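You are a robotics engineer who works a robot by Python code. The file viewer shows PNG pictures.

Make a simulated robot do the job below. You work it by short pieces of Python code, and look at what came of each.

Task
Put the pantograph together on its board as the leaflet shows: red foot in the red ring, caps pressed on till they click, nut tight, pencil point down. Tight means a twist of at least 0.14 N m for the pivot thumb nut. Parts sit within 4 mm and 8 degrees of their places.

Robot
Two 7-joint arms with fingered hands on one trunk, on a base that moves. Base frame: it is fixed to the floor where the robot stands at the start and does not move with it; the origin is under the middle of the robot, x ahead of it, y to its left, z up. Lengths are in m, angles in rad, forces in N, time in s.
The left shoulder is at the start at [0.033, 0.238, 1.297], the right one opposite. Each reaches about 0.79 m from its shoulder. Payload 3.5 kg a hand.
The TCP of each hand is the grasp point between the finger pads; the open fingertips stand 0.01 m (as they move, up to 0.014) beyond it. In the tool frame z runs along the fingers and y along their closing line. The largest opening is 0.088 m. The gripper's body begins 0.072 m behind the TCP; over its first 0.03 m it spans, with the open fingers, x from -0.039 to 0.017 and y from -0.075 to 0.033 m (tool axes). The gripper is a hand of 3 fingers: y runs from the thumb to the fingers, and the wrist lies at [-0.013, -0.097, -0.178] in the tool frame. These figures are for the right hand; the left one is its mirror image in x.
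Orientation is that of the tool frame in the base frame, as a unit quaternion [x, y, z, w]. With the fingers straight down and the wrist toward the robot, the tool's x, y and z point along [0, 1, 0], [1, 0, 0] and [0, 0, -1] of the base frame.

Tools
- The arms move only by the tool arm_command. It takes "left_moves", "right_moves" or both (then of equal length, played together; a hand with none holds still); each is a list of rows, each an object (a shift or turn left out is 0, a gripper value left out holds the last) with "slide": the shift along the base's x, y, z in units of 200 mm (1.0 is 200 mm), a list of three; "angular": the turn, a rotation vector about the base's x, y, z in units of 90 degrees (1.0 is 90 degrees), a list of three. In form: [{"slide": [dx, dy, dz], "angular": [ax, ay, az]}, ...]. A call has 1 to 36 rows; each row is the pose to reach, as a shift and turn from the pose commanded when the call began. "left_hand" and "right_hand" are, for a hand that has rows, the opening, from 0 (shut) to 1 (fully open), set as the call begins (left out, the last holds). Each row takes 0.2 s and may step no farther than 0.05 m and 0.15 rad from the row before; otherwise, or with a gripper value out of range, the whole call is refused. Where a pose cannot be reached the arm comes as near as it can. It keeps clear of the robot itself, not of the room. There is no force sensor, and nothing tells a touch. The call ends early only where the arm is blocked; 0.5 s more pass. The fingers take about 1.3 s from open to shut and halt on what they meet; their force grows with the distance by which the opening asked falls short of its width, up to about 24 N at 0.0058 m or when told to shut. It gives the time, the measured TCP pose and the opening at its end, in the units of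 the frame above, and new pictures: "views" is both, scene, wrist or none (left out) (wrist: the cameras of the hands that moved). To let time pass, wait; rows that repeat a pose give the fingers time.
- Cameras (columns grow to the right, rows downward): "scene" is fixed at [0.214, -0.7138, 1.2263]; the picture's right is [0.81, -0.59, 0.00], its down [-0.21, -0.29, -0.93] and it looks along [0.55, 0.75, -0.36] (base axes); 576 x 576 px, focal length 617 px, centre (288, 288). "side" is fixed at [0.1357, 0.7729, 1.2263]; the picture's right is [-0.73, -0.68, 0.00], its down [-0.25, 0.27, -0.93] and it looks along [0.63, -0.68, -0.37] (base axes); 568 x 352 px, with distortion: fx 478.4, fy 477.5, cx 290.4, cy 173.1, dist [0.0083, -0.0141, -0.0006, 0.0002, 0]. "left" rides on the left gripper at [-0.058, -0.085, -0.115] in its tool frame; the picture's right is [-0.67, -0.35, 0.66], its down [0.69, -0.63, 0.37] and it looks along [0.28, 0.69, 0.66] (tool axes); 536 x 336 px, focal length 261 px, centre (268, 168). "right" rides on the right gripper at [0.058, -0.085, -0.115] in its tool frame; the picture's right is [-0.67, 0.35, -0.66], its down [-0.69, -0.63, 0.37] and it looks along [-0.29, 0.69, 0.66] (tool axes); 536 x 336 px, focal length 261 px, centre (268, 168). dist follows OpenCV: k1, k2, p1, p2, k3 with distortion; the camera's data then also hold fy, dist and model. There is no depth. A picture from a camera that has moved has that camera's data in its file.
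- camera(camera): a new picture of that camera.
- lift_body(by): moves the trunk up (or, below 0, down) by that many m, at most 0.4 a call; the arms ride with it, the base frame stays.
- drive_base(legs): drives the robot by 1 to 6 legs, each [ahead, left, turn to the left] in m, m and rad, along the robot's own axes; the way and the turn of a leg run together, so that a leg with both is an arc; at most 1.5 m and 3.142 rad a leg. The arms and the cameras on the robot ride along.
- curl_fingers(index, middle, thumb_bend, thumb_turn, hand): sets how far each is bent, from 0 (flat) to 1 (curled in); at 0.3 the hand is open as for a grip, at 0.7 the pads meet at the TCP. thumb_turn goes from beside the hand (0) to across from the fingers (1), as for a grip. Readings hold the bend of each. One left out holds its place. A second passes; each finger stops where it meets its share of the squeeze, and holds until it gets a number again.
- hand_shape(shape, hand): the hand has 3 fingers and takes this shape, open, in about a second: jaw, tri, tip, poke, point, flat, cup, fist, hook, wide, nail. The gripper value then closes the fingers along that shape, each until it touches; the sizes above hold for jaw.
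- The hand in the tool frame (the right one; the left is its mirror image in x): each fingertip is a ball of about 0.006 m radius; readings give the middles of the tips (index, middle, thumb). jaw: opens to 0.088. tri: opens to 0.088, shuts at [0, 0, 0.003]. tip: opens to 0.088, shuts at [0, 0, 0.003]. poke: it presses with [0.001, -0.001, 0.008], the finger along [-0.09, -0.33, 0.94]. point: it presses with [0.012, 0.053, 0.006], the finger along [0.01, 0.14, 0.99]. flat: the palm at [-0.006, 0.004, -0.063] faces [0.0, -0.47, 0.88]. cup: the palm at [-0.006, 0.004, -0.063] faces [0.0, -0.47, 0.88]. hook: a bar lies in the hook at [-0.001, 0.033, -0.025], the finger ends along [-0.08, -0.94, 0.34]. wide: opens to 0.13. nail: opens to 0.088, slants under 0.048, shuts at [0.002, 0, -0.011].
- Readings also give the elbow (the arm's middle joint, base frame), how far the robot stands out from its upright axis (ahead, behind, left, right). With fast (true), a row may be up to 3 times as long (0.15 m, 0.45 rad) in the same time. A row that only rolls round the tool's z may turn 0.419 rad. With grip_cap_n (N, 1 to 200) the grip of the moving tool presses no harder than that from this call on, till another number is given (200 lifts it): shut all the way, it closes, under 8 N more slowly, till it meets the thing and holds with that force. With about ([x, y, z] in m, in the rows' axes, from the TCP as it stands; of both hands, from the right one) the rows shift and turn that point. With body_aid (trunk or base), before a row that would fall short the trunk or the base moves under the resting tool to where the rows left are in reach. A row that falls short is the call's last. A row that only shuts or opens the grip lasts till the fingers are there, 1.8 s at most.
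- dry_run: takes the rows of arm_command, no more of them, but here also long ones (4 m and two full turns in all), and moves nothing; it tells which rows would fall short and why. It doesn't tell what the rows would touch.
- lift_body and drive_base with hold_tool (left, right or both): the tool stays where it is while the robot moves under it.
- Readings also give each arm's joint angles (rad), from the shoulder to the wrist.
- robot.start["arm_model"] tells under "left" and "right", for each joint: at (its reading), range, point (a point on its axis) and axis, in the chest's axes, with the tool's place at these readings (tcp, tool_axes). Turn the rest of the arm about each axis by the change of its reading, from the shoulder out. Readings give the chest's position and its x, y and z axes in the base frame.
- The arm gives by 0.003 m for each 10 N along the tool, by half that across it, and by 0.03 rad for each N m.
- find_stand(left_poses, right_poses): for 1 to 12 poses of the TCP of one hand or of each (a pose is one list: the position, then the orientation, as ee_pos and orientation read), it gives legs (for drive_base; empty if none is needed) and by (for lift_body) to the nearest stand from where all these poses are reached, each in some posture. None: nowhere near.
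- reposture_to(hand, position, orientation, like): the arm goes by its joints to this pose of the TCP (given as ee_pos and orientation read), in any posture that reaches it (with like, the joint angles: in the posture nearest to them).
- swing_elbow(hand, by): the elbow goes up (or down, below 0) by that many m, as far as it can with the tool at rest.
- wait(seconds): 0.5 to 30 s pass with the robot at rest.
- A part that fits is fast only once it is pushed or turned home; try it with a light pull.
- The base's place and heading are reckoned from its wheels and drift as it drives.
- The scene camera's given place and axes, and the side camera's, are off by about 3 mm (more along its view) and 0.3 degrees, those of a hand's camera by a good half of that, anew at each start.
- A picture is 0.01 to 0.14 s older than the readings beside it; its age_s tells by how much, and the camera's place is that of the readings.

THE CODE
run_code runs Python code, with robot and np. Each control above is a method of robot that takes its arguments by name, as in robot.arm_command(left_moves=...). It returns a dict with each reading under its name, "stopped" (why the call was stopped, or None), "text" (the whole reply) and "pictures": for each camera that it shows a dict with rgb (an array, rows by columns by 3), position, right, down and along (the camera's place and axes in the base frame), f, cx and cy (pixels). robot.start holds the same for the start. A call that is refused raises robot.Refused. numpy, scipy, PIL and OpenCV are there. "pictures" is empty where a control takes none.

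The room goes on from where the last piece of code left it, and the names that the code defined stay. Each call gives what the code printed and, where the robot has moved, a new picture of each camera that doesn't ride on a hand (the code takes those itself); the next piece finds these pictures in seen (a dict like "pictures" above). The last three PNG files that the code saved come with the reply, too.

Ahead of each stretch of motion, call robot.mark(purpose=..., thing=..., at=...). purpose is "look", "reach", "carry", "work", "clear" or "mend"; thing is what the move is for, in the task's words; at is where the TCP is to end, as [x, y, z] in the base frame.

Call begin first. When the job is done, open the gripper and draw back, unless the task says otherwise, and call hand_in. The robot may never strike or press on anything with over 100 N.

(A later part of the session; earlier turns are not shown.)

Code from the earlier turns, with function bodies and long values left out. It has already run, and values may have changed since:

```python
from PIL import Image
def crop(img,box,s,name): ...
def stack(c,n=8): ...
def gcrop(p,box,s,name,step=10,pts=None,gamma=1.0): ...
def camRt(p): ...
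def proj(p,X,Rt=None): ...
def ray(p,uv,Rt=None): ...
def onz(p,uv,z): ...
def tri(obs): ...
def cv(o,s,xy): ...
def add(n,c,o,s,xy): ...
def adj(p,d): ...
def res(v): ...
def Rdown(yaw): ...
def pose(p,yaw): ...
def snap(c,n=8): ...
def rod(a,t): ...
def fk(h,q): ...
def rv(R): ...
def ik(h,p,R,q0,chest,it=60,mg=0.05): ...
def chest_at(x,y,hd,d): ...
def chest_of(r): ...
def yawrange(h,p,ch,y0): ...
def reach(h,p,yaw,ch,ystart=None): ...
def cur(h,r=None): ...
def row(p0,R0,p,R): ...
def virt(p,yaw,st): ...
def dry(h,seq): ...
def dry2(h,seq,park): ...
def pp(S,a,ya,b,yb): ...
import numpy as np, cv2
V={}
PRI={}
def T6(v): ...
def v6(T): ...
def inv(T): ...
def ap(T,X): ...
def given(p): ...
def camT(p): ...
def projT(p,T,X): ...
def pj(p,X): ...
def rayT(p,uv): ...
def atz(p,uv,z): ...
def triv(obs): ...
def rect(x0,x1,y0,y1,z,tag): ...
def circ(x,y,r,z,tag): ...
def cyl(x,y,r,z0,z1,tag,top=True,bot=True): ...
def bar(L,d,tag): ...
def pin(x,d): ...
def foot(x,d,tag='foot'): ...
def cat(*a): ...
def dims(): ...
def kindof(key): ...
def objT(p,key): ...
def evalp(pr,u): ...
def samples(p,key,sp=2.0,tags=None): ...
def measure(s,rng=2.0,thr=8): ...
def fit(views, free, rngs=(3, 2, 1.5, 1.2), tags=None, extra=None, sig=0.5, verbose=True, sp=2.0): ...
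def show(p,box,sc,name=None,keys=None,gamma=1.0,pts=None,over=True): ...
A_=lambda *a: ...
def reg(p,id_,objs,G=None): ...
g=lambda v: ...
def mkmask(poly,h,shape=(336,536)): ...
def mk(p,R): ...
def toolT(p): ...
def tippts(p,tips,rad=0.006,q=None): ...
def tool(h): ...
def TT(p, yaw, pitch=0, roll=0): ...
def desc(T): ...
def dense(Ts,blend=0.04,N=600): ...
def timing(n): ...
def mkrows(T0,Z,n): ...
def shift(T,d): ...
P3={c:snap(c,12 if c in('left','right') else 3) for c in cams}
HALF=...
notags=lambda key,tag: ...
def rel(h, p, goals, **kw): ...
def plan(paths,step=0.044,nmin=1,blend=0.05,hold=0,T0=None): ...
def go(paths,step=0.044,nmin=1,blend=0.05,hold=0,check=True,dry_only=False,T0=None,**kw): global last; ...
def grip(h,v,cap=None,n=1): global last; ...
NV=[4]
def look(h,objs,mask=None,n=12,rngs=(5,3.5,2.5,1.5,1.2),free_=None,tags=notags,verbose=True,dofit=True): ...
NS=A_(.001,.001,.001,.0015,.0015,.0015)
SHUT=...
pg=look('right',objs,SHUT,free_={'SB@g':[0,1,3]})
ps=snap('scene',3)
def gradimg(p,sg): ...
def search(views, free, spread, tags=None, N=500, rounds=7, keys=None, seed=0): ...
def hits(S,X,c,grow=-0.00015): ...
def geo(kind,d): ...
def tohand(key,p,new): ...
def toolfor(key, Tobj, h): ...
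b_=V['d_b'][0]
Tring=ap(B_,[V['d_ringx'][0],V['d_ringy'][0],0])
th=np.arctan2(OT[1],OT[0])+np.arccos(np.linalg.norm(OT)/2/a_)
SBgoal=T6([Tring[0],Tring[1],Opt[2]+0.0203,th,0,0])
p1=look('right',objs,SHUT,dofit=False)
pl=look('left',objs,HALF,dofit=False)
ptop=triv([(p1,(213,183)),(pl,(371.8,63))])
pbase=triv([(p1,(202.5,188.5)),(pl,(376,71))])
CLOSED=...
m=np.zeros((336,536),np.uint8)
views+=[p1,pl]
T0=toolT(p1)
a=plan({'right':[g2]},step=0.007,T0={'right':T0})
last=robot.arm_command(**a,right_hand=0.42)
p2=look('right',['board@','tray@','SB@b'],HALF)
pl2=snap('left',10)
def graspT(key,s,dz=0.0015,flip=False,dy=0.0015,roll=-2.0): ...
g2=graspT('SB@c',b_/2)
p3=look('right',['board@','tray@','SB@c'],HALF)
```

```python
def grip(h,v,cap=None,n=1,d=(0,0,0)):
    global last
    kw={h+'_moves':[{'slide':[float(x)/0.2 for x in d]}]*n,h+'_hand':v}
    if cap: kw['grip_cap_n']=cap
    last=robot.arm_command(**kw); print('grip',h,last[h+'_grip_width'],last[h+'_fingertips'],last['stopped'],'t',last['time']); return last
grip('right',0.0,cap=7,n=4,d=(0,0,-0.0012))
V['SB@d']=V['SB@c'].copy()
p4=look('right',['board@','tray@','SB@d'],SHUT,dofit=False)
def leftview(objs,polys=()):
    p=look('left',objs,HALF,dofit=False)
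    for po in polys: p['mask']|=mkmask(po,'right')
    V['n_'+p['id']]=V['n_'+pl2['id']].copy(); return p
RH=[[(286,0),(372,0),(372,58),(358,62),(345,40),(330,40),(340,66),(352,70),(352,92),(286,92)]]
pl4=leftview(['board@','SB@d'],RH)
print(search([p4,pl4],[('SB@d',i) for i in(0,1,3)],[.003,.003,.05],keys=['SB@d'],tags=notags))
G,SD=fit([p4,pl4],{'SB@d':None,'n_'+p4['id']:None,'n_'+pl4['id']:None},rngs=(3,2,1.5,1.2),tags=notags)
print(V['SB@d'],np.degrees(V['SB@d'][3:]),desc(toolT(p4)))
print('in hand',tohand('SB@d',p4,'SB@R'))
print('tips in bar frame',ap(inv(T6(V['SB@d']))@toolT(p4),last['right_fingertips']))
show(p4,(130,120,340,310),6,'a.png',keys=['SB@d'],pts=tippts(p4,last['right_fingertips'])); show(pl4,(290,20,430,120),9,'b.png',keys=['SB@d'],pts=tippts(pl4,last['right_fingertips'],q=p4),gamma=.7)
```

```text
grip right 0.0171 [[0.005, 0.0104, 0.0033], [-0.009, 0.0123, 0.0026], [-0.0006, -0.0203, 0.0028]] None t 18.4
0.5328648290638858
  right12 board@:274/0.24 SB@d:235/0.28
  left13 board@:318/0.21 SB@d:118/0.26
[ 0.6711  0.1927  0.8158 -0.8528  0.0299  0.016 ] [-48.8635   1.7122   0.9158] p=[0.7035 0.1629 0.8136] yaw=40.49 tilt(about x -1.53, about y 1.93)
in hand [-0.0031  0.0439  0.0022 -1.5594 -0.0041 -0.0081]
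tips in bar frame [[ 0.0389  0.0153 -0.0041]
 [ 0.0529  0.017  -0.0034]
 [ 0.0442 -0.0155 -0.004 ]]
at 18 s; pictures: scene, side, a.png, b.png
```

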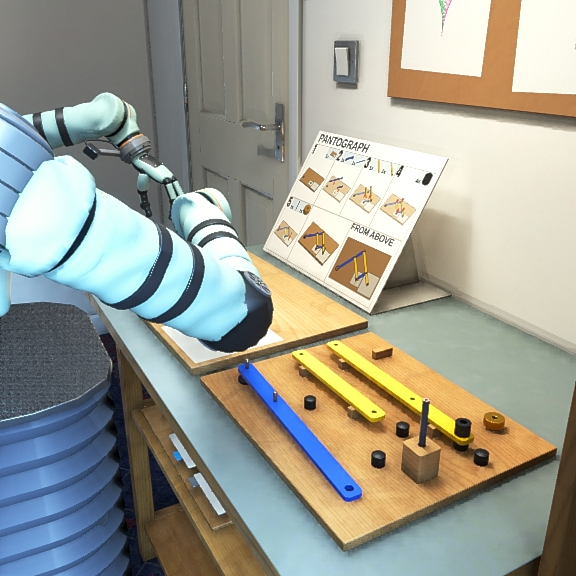

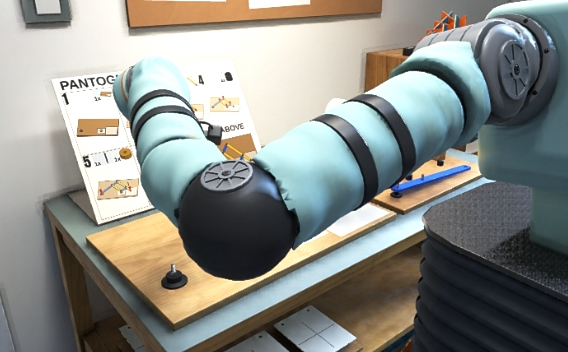

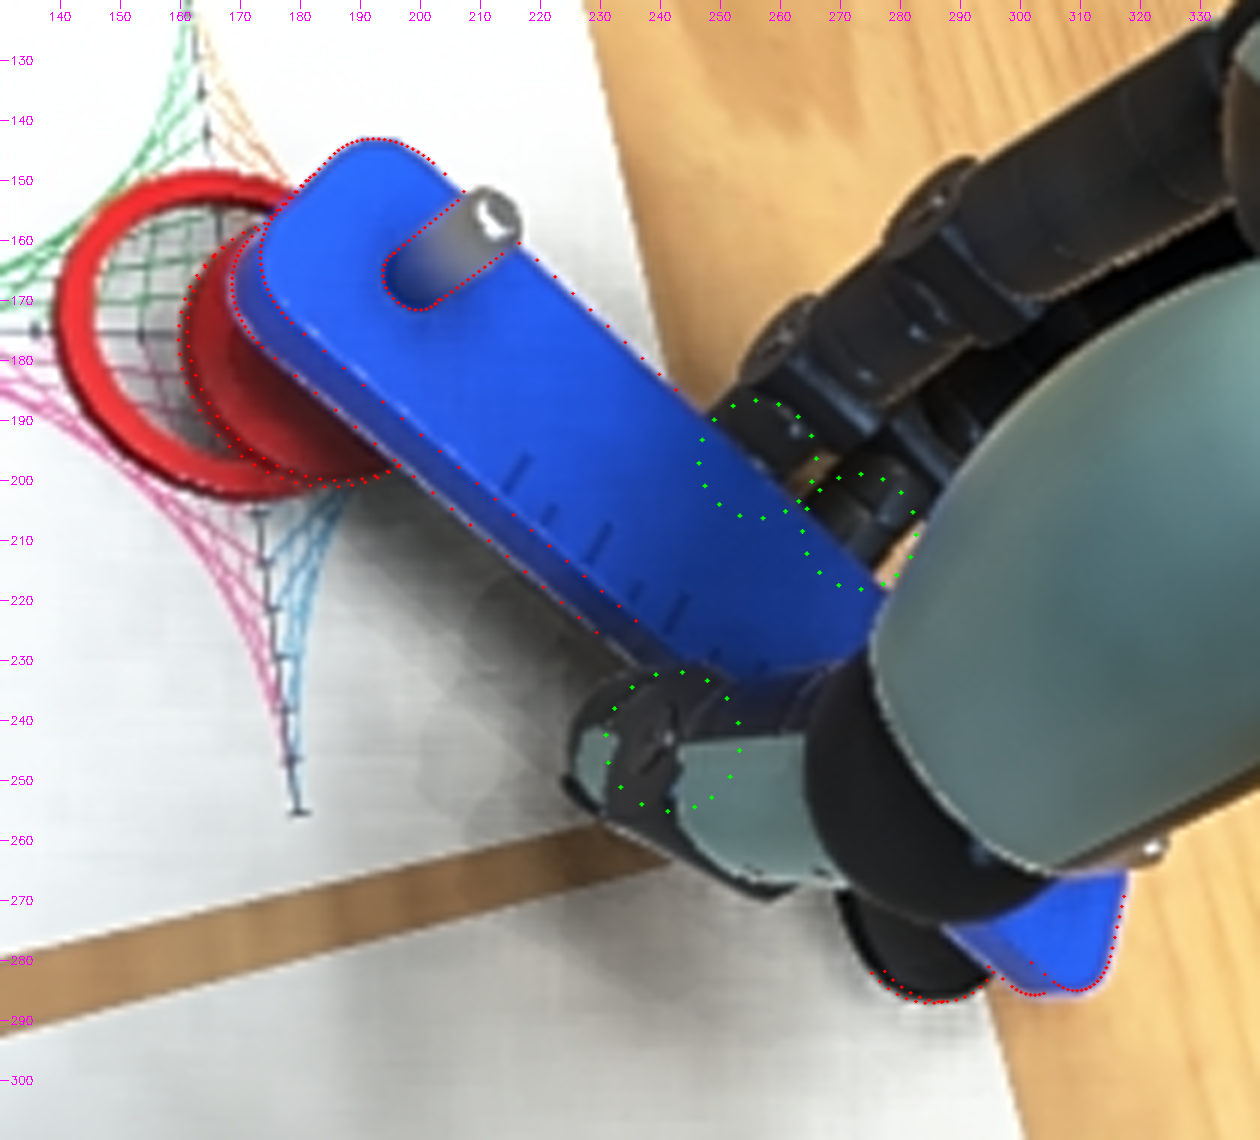

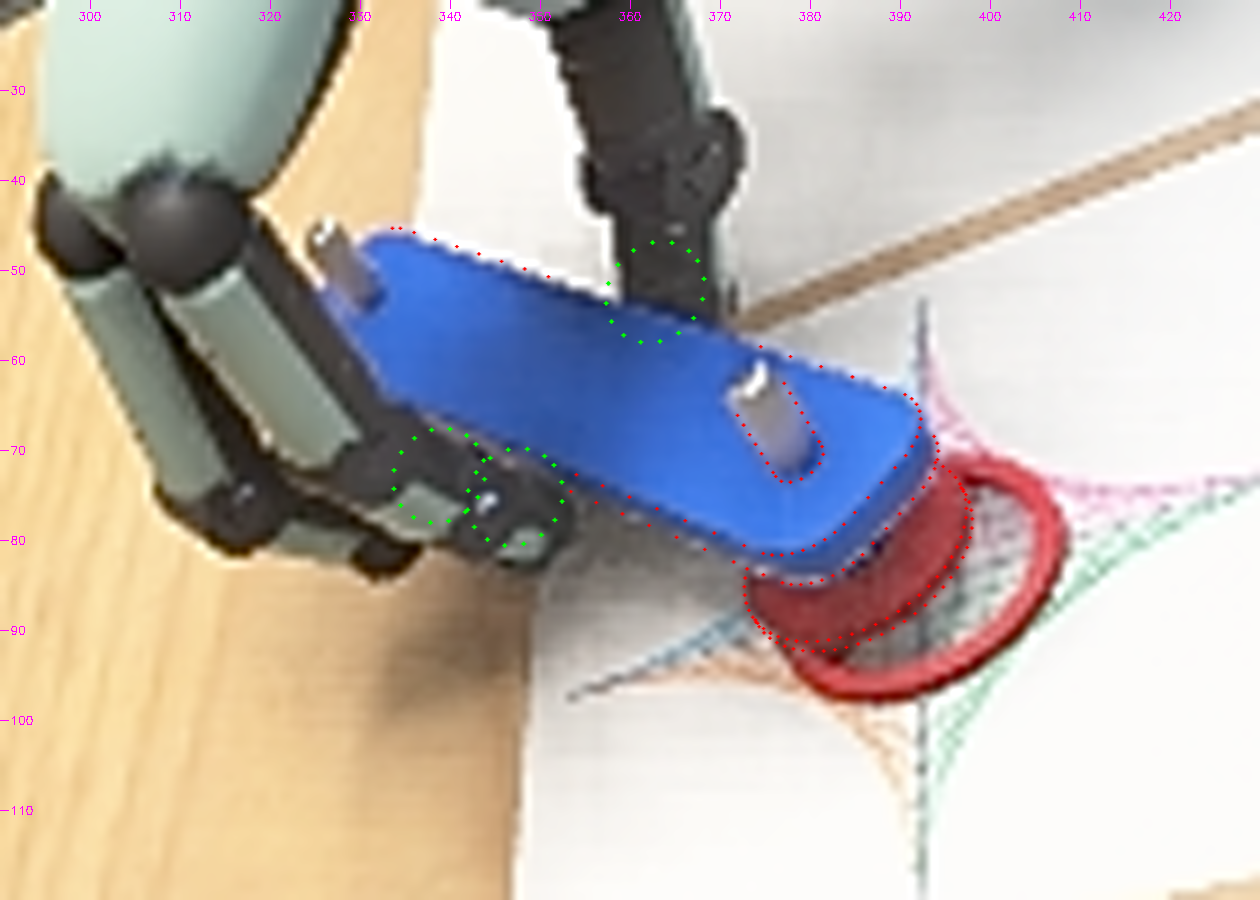

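```python
tS=toolfor('SB@R',SBgoal,'right'); T0=toolT(p4)
robot.mark(purpose='carry',thing='short blue bar',at=[float(v) for v in tS[:3,3]])
go({'right':[shift(T0,[0,0,0.004]),shift(tS,[0,0,0.006])]},T0={'right':T0},step=0.004,blend=0.004,hold=1)
def held_check(key,h='right',mask=SHUT,objs=('board@','tray@'),lv=True,polys=None,spread=[.001,.001,.001,.02,.02,.05]):
    p=look(h,list(objs)+[key],mask,dofit=False); vs=[p]
    fit([p],{'n_'+p['id']:None},rngs=(4,3,2),tags=lambda k,t:k!=key and t!='stud',verbose=False)
    if lv:
        q=leftview(['board@',key],polys or RH); q['with']={h:p}; vs.append(q)
    old=V[key].copy()
    sc=search(vs,[(key,i) for i in range(6)],spread,keys=[key],tags=notags)
    fit(vs,{key:None,**{'n_'+v['id']:None for v in vs}},rngs=(2,1.5,1.2),tags=notags)
    print('score %.2f'%sc,'in hand',V[key],'change',V[key]-old); W=v6(objT(p,key)); print('world',W[:3],np.degrees(W[3:]),desc(toolT(p)))
    return vs
vs=held_check('SB@R'); print('goal',v6(SBgoal))
show(vs[0],(130,120,340,310),6,'a.png',keys=['SB@R','board@']); show(vs[1],(290,20,430,120),9,'b.png',gamma=.7)
```

```text
right p=[0.6961 0.1659 0.8164] yaw=40.10 tilt(about x -0.37, about y 0.52) | err mm [-2.06 -1.26 -0.99] mrad [ 1.3  6.9 -3.1] | ee-cam [ 0.4  0.6 -0.3] w 0.0035 elbow [0.5268, -0.1764, 0.9581] tips [[0.006, 0.0013, 0.0016], [-0.0088, 0.0046, 0.002], [0.0008, -0.0072, 0.0005]]
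t 20.3 chest [0.2707, 0.0351, 1.137] base [0.2533, 0.0376, -0.162]
  right14 board@:224/0.23 SB@R:122/0.36
  left15 board@:287/0.17 SB@R:116/0.35
score 0.35 in hand [-0.0017  0.0439 -0.0025 -1.5276  0.0349 -0.0248] change [ 0.0014  0.     -0.0047  0.0318  0.039  -0.0167]
world [0.666  0.1969 0.8129] [-47.4567   2.4792  -1.1623] p=[0.6972 0.1659 0.8165] yaw=40.11 tilt(about x -0.40, about y 0.46)
goal [ 0.6658  0.1971  0.8124 -0.8574  0.      0.    ]
at 20 s; pictures: scene, side, a.png, b.png
```

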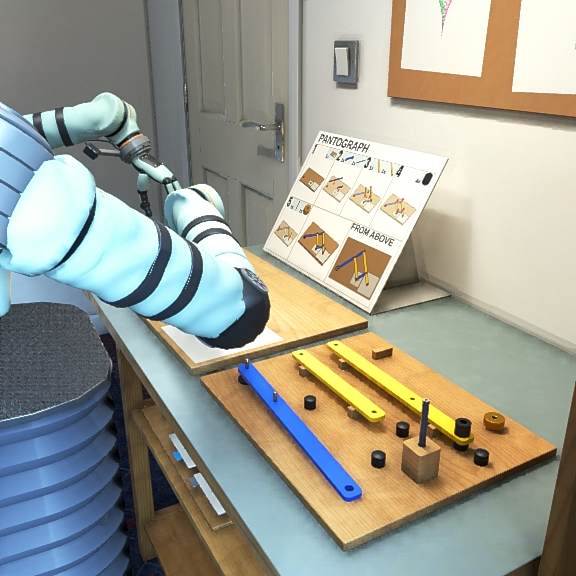

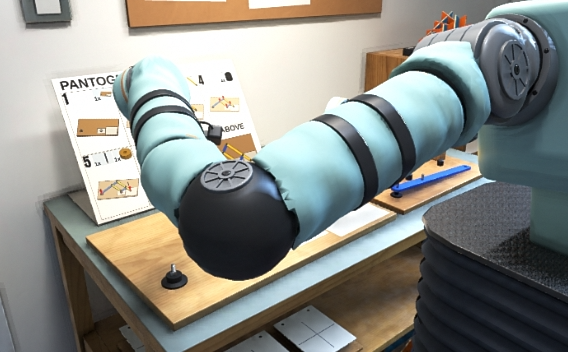

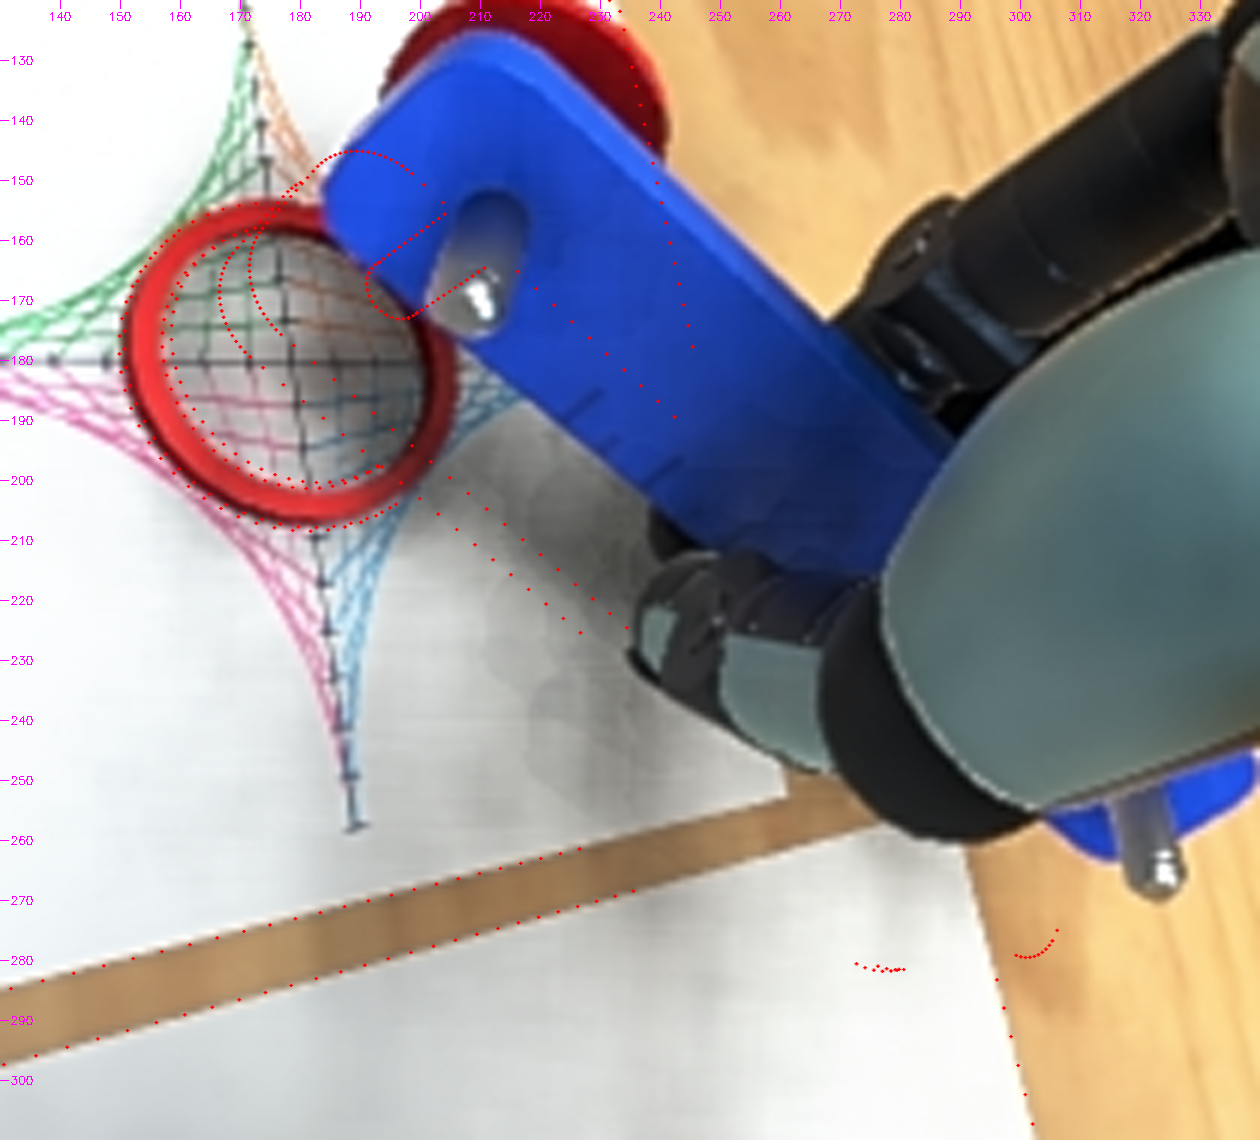

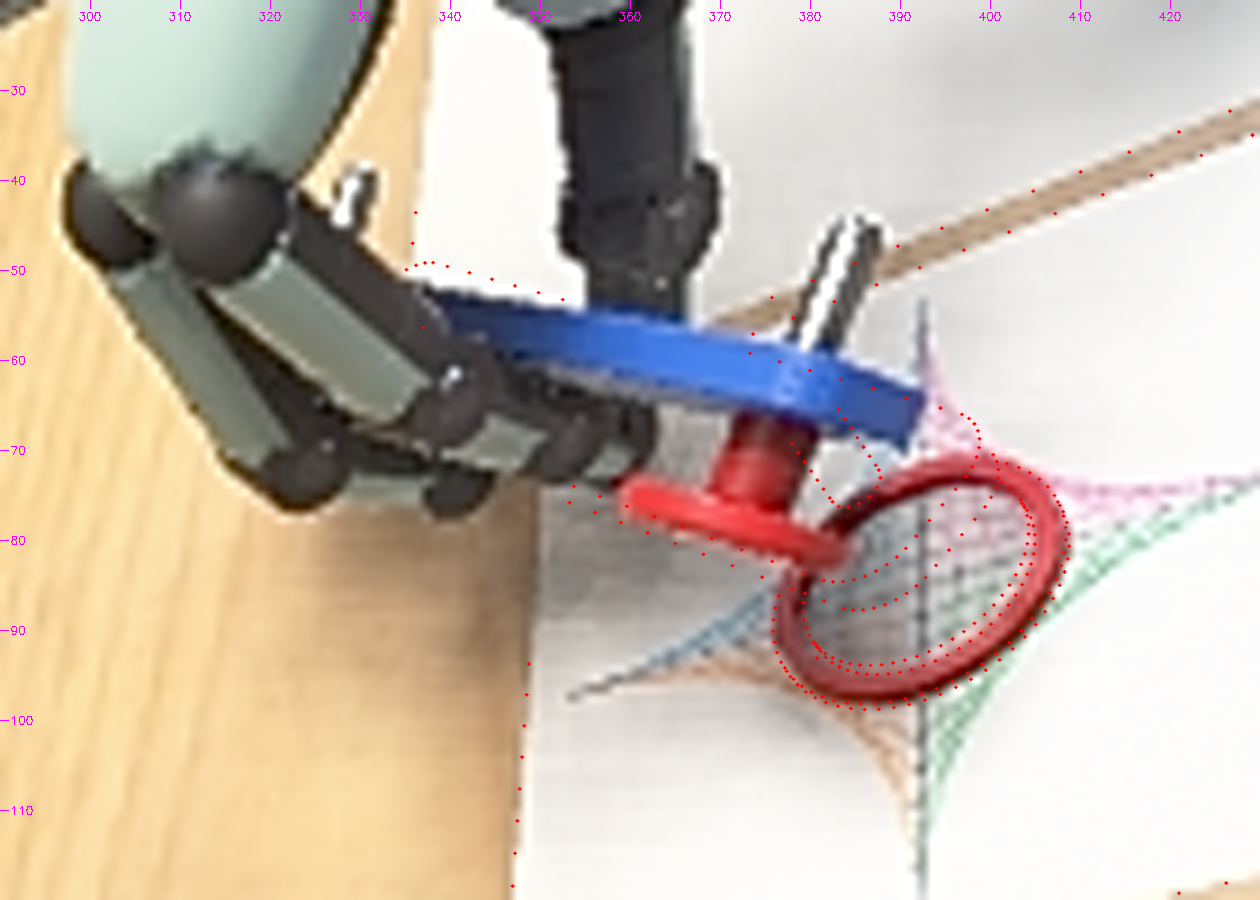

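```python
p5=look('right',['board@','tray@'],CLOSED,dofit=False); p5['mask'][110:275,180:345]=True
pl5=leftview(['board@'],[[(286,0),(392,0),(392,85),(286,85)]])
fit([p5,pl5],{'n_'+v['id']:None for v in(p5,pl5)},rngs=(4,3,2,1.2),tags=notags)
pt=triv([(p5,(208.7,169)),(pl5,(385.5,46))]); pb=triv([(p5,(213,157)),(pl5,(379.5,61.5))]); d=(pt-pb)/np.linalg.norm(pt-pb); print(pt,pb,d,np.degrees(np.arccos(d[2])))
V['SB@e']=np.r_[pb,th,0,np.arccos(d[2])]
p5['mask']=mkmask([(536,150),(478,178),(400,122),(350,110),(330,116),(284,146),(268,172),(284,190),(276,212),(240,210),(232,232),(250,246),(290,262),(310,256),(366,238),(385,290),(425,336),(536,336)],'right'); pl5['mask']=mkmask(HALF,'left')|mkmask([(286,0),(372,0),(372,54),(352,52),(345,40),(330,46),(348,62),(362,66),(357,78),(286,92)],'right')
for p in(p5,pl5): p['objs']=['board@','SB@e']
print(search([p5,pl5],[('SB@e',i) for i in range(6)],[.002,.002,.002,.06,.06,.1],keys=['SB@e'],tags=notags,N=900,rounds=9))
G,SD=fit([p5,pl5],{'SB@e':None},rngs=(2,1.5,1.2),tags=lambda k,t:k=='SB@e' and t!='foot')
print(V['SB@e'],np.degrees(V['SB@e'][3:]),desc(toolT(p5)))
print('tips in bar frame',ap(inv(T6(V['SB@e']))@toolT(p5),last['right_fingertips']),last['right_bend'])
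show(p5,(150,100,360,290),6,'a.png',keys=['SB@e'],pts=tippts(p5,last['right_fingertips']),gamma=.7); show(pl5,(290,10,420,110),10,'b.png',keys=['SB@e'],pts=tippts(pl5,last['right_fingertips'],q=p5),gamma=.6)
```

```text
right16 board@:215/0.23
  left17 board@:335/0.21
[0.6564 0.187  0.8379] [0.6652 0.1956 0.831 ] [-0.624  -0.6097  0.4887] 60.747614492326896
0.5227446353531365
  right16 SB@e:168/0.30
  left17 SB@e:63/0.22
[ 0.6646  0.1955  0.8319 -0.7645  0.0622  1.1694] [-43.805    3.5661  67.0022] p=[0.6972 0.1659 0.8165] yaw=40.12 tilt(about x -0.41, about y 0.46)
tips in bar frame [[ 0.0392 -0.0122 -0.0086]
 [ 0.0543 -0.0111 -0.01  ]
 [ 0.0434 -0.0145  0.0002]] [0.71, 0.71, 0.67, 1.0]
at 20 s; pictures: a.png, b.png
```

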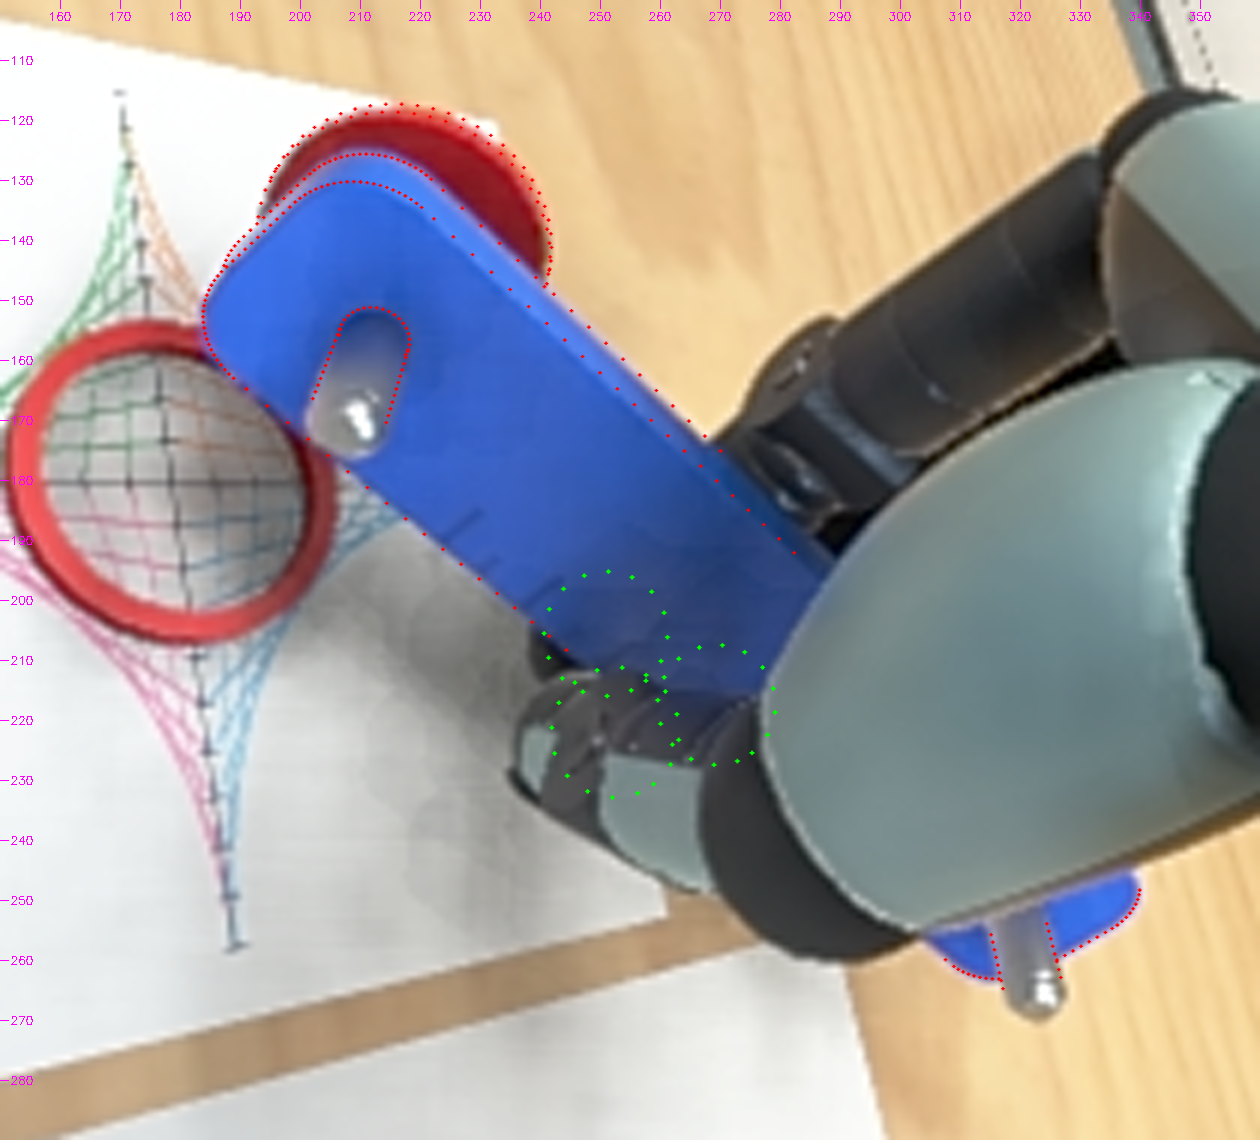

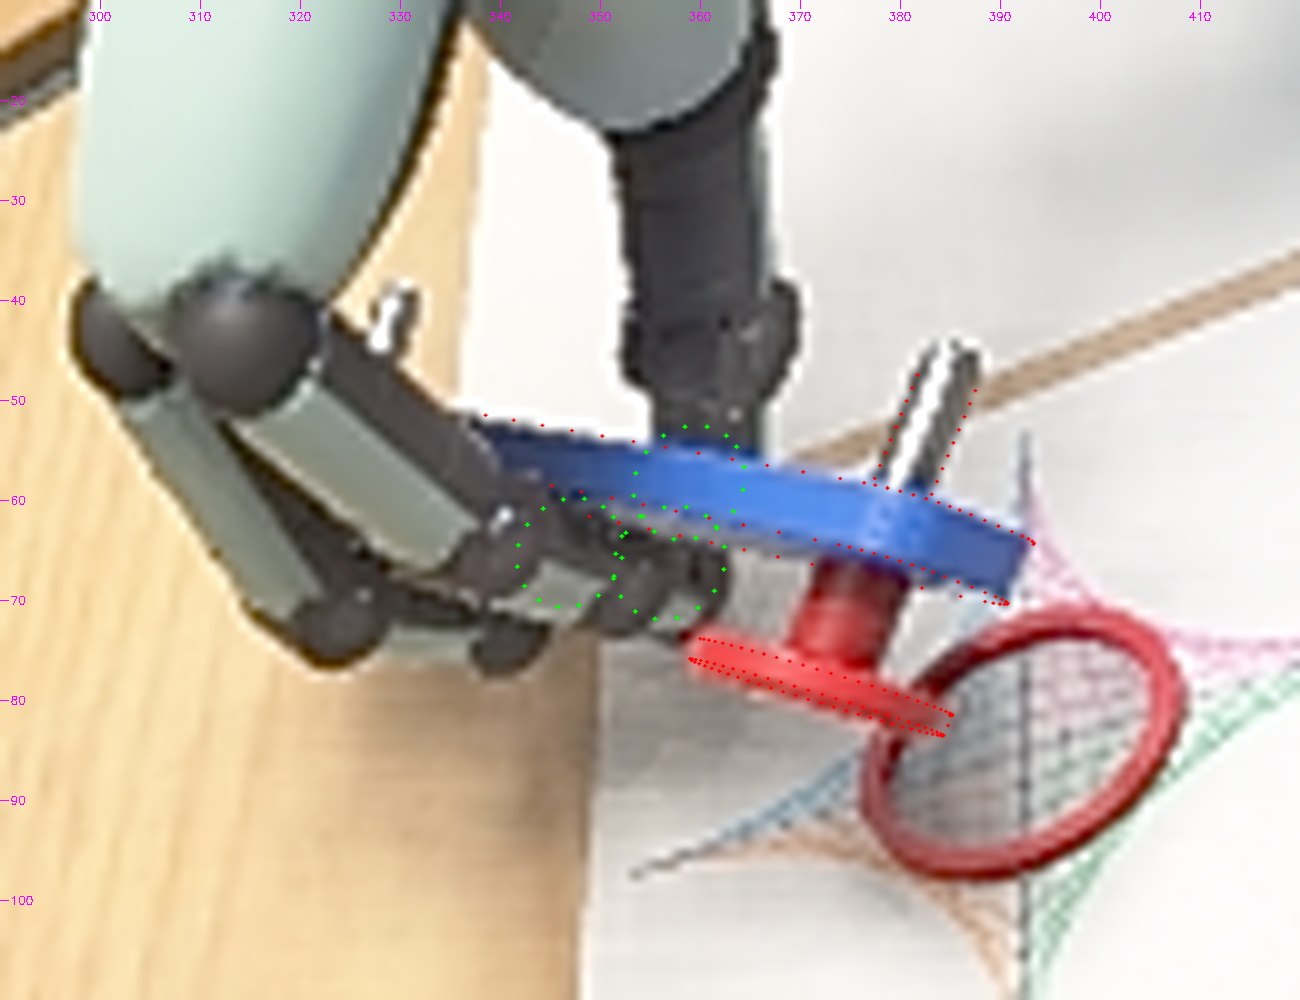

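```python
def onx(p,uv,Tt,x):
    t,d=rayT(p,uv); I=inv(Tt); t=ap(I,t); d=I[:3,:3]@d; return t+d*(x-t[0])/d[0]
Tt=toolT(p5)
print('cam dir in tool',inv(Tt)[:3,:3]@rayT(pl5,(350,65))[1])
for nm,uv in dict(MCP=(314,44),PIP=(340,65),DIP=(351,69),tip=(358,68)).items(): print(nm,onx(pl5,uv,Tt,0.005),onx(pl5,uv,Tt,0.01))
print('bar corners in tool',ap(inv(Tt)@T6(V['SB@e']),[[.043,-.011,0],[.043,-.011,-.0057],[.043,.011,-.0057],[.043,.011,0],[.043,-.013,-.02]]))
# side view of the right hand from the scene camera at the first grip, redrawn in the tool's y-z plane
def ortho(p,Tt,x,name=None,tips=None,sc=9):
    ys=np.arange(-0.065,0.065,0.001/sc); zs=np.arange(-0.075,0.025,0.001/sc); Y,Z=np.meshgrid(ys,zs)
    uv=(pj(p,ap(Tt,np.stack([Y*0+x,Y,Z],-1)))-0.5).astype(np.float32); im=cv2.remap((255*(p['rgb']/255.)**0.6).astype(np.uint8),uv[...,0],uv[...,1],cv2.INTER_CUBIC)
    for v in range(-60,61,10): X=int((v+65)*sc); cv2.line(im,(X,0),(X,im.shape[0]),(255,0,255),1); cv2.putText(im,str(v),(X+2,12),0,.4,(255,0,255))
    for v in range(-70,21,10): X=int((v+75)*sc); cv2.line(im,(0,X),(im.shape[1],X),(255,0,255),1); cv2.putText(im,str(v),(2,X-2),0,.4,(255,0,255))
    for t in tips or []: cv2.circle(im,(int((t[1]+.065)*1000*sc),int((t[2]+.075)*1000*sc)),6*sc,(0,255,0),1)
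    if name: Image.fromarray(im).save(name)
    return im
ortho(ps,toolT(pg),-0.009,'a.png',[[-0.0086,0.0144,0.0032],[0,-0.0176,0.0014]])
ortho(P3['scene'],toolT(P3['right']),-0.009,'b.png',[[-0.0089,0.0261,0.0031],[0,-0.0261,0.0016]])
ortho(P3['scene'],toolT(P3['left']),-0.005,'c.png',[[-0.0046,0.0252,0.0032],[0,-0.0265,0.0021]])
```

```text
cam dir in tool [-0.7322 -0.2439  0.636 ]
MCP [ 0.005   0.0226 -0.0609] [ 0.01    0.0239 -0.0642]
PIP [ 0.005   0.0147 -0.0177] [ 0.01    0.0162 -0.0219]
DIP [ 0.005   0.0078 -0.0016] [ 0.01    0.0095 -0.0061]
tip [0.005  0.001  0.0055] [0.01   0.0028 0.0009]
bar corners in tool [[ 0.0012 -0.0056 -0.0027]
 [ 0.0019 -0.0004 -0.0004]
 [ 0.0017  0.0084 -0.0206]
 [ 0.001   0.0032 -0.0228]
 [ 0.0036  0.0118  0.0071]]
at 20 s; pictures: a.png, b.png, c.png
```

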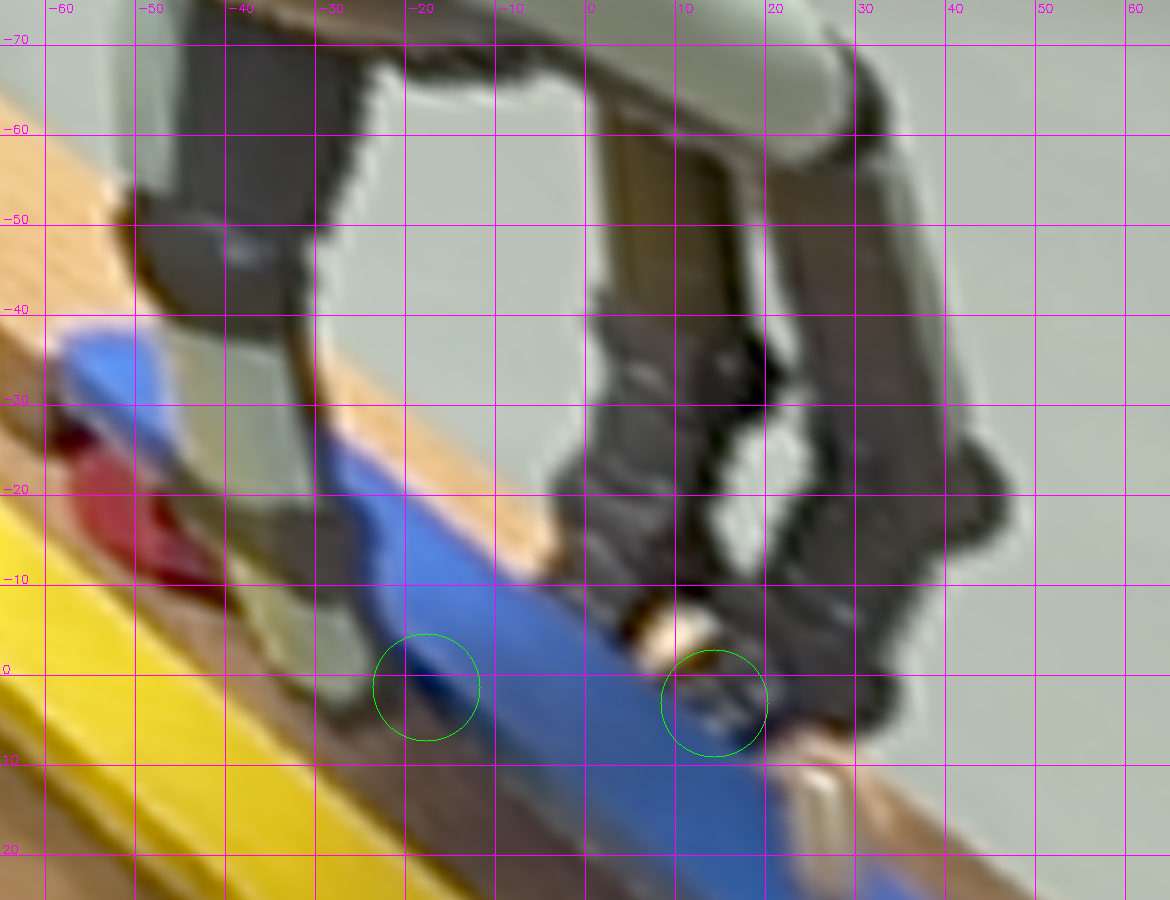

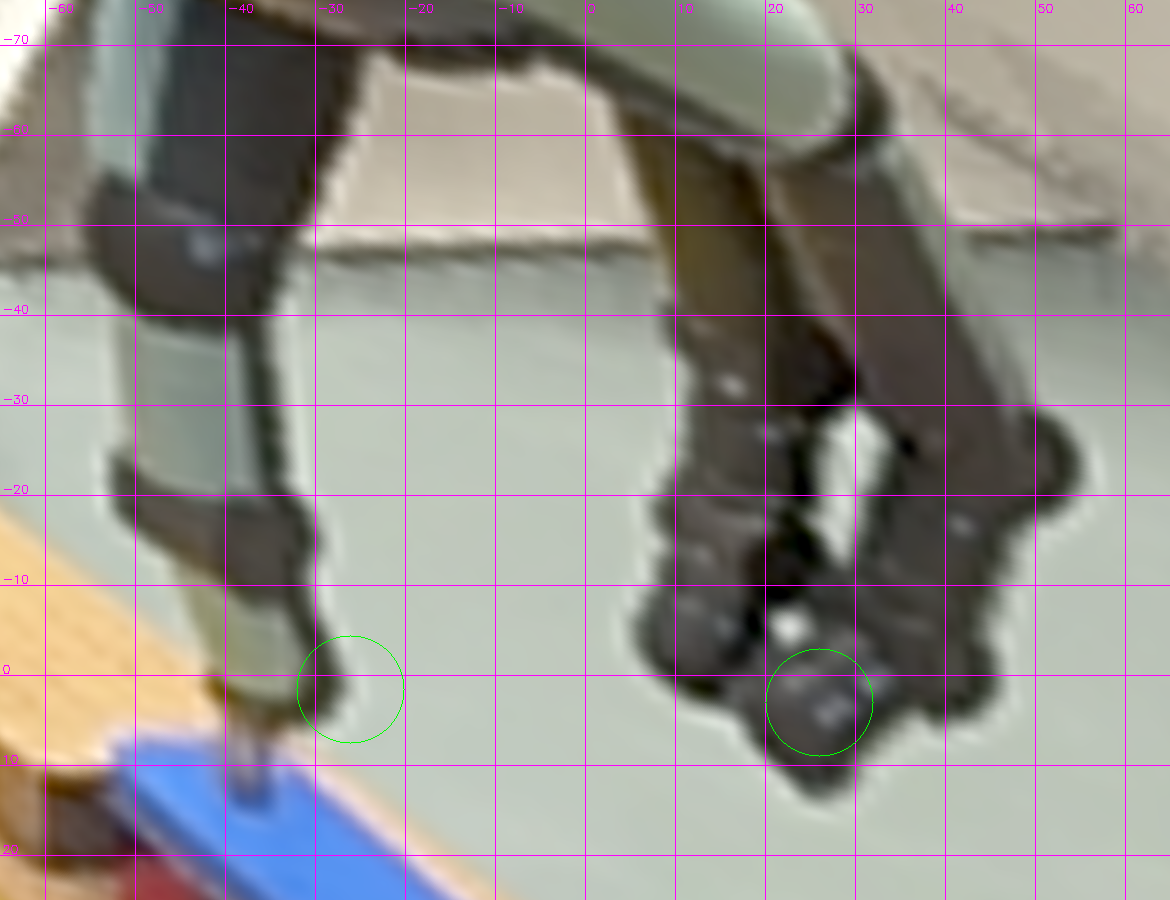

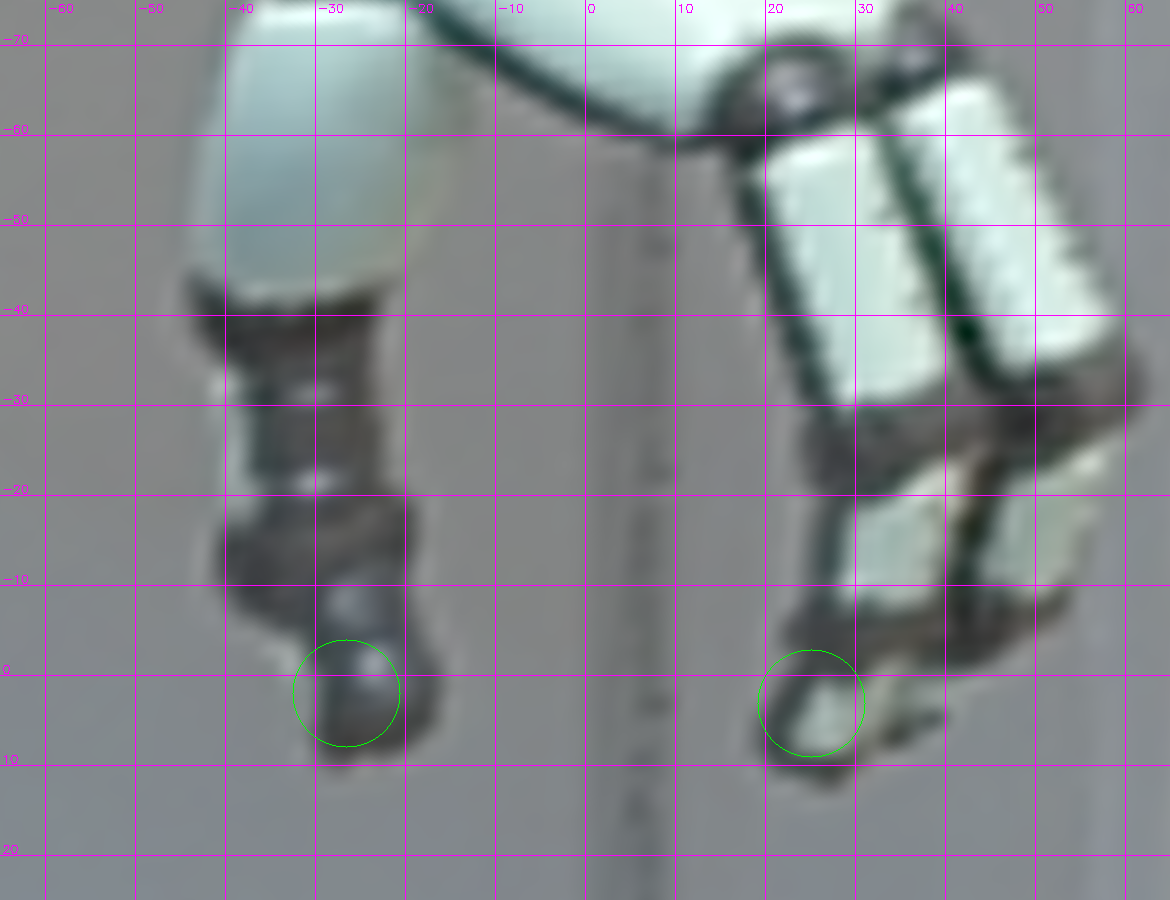

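```python
print(tohand('SB@e',p5,'SB@R'))
def sbgoal(roll,h):
    T=T6([0,0,0,th,0,np.radians(roll)]); ydir=np.array([-np.sin(th),np.cos(th),0])
    T[:3,3]=Tring+[0,0,h]-ydir*0.0128-T[:3,:3]@[0,-0.0125,-0.02]; return T
for roll in(25,29):
    tg=toolfor('SB@R',sbgoal(roll,0.005),'right'); print(desc(tg), 'wrist',ap(tg,[-0.013,-0.097,-0.178]))
    go({'right':[tg]},T0={'right':toolT(p5)},step=0.02,dry_only=True)
```

```text
[-0.0036  0.0439  0.0165 -1.4642  0.0541  1.1643]
p=[0.682  0.1517 0.8103] yaw=32.88 tilt(about x 40.93, about y -8.43) wrist [0.7112 0.1863 1.0083]
15 right hand would fall short: row 13, 14, 15 (row 13: the arm would meet the robot's body; short by 0.002 m and 0.07 rad; no clear posture reaches the last pose from here; it does with the base 0.1 m ahead and 0.0 to the left; it does with the tool turned by [0.157, -0.209, 0.035] rad about the base axes; with body_aid the robot looks for a place from which the rows are in reach)
p=[0.6813 0.1511 0.8099] yaw=33.31 tilt(about x 36.97, about y -7.73) wrist [0.7    0.1766 1.0106]
14 every row is in reach
at 20 s; pictures: scene, side
```

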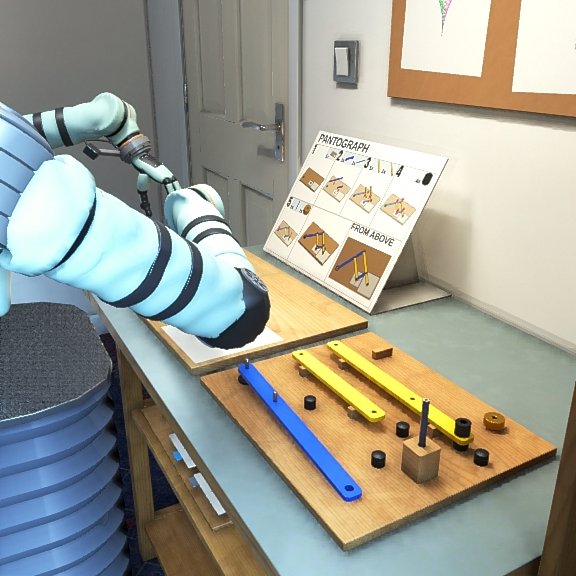

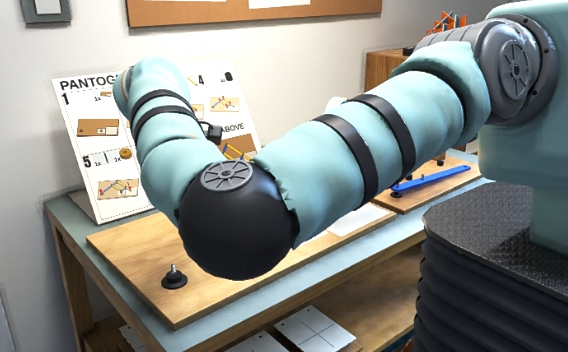

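```python
ydir=np.array([-np.sin(th),np.cos(th),0])
for off in([-0.02,-0.03,0],[-0.025,-0.04,0],[-0.02,-0.055,0],[-0.035,-0.05,0]):
    tg=shift(toolfor('SB@R',sbgoal(24,0.004),'right'),off)
    go({'right':[tg,shift(tg,ydir*0.025)]},T0={'right':toolT(p5)},step=0.02,dry_only=True,blend=0)
```

```text
16 right hand would fall short: row 15, 16 (row 15: the arm would meet the robot's body; short by 0.009 m and 0.0 rad; the last pose is in reach with the trunk moved by -0.1 m; with body_aid the robot looks for a place from which the rows are in reach)
16 every row is in reach
16 every row is in reach
16 every row is in reach
at 20 s; pictures: scene, side
```

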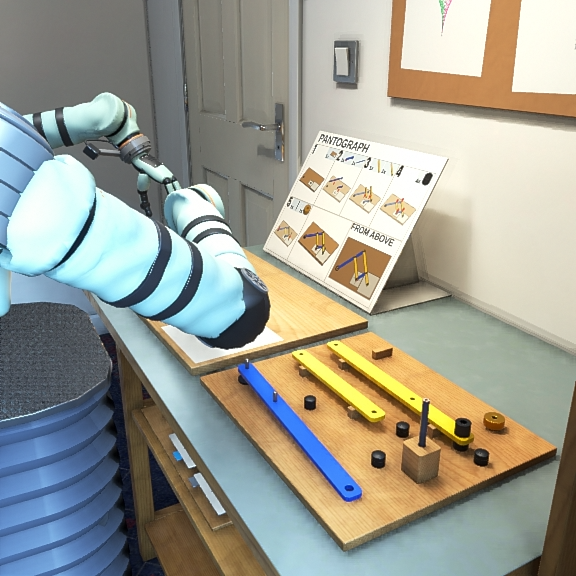

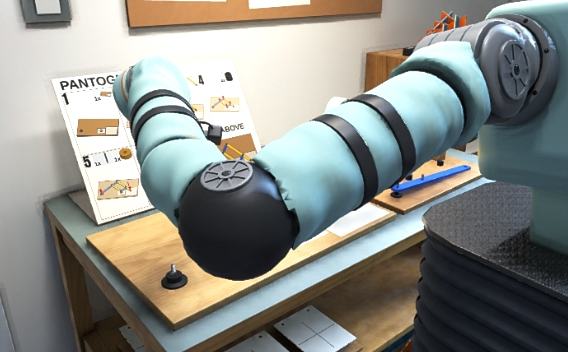

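```python
off=[-0.03,-0.045,0]
tg=shift(toolfor('SB@R',sbgoal(24,0.005),'right'),off)
robot.mark(purpose='mend',thing='short blue bar',at=[float(v) for v in tg[:3,3]])
go({'right':[tg]},T0={'right':toolT(p5)},step=0.025)
p6=look('right',['board@','SB@R'],None,dofit=False); p6['mask']=p5['mask']
pl6=leftview(['board@','SB@R']); pl6['with']={'right':p6}
show(p6,(0,0,536,336),2.5,'a.png'); show(pl6,(290,0,450,110),8,'b.png',gamma=.7)
```

```text
right p=[0.6531 0.108  0.8101] yaw=32.72 tilt(about x 41.84, about y -8.72) | err mm [ 0.97  1.16 -0.3 ] mrad [-0.4 -2.   0.7] | ee-cam [-1.7 -0.7 -0.3] w 0.0016 elbow [0.5646, -0.1152, 1.0577] tips [[0.006, 0.0013, 0.0016], [-0.0104, 0.0017, 0.0022], [0.0005, -0.0061, 0.001]]
t 23.2 chest [0.2706, 0.0354, 1.1375] base [0.2533, 0.0376, -0.162]
at 23 s; pictures: scene, side, a.png, b.png
```

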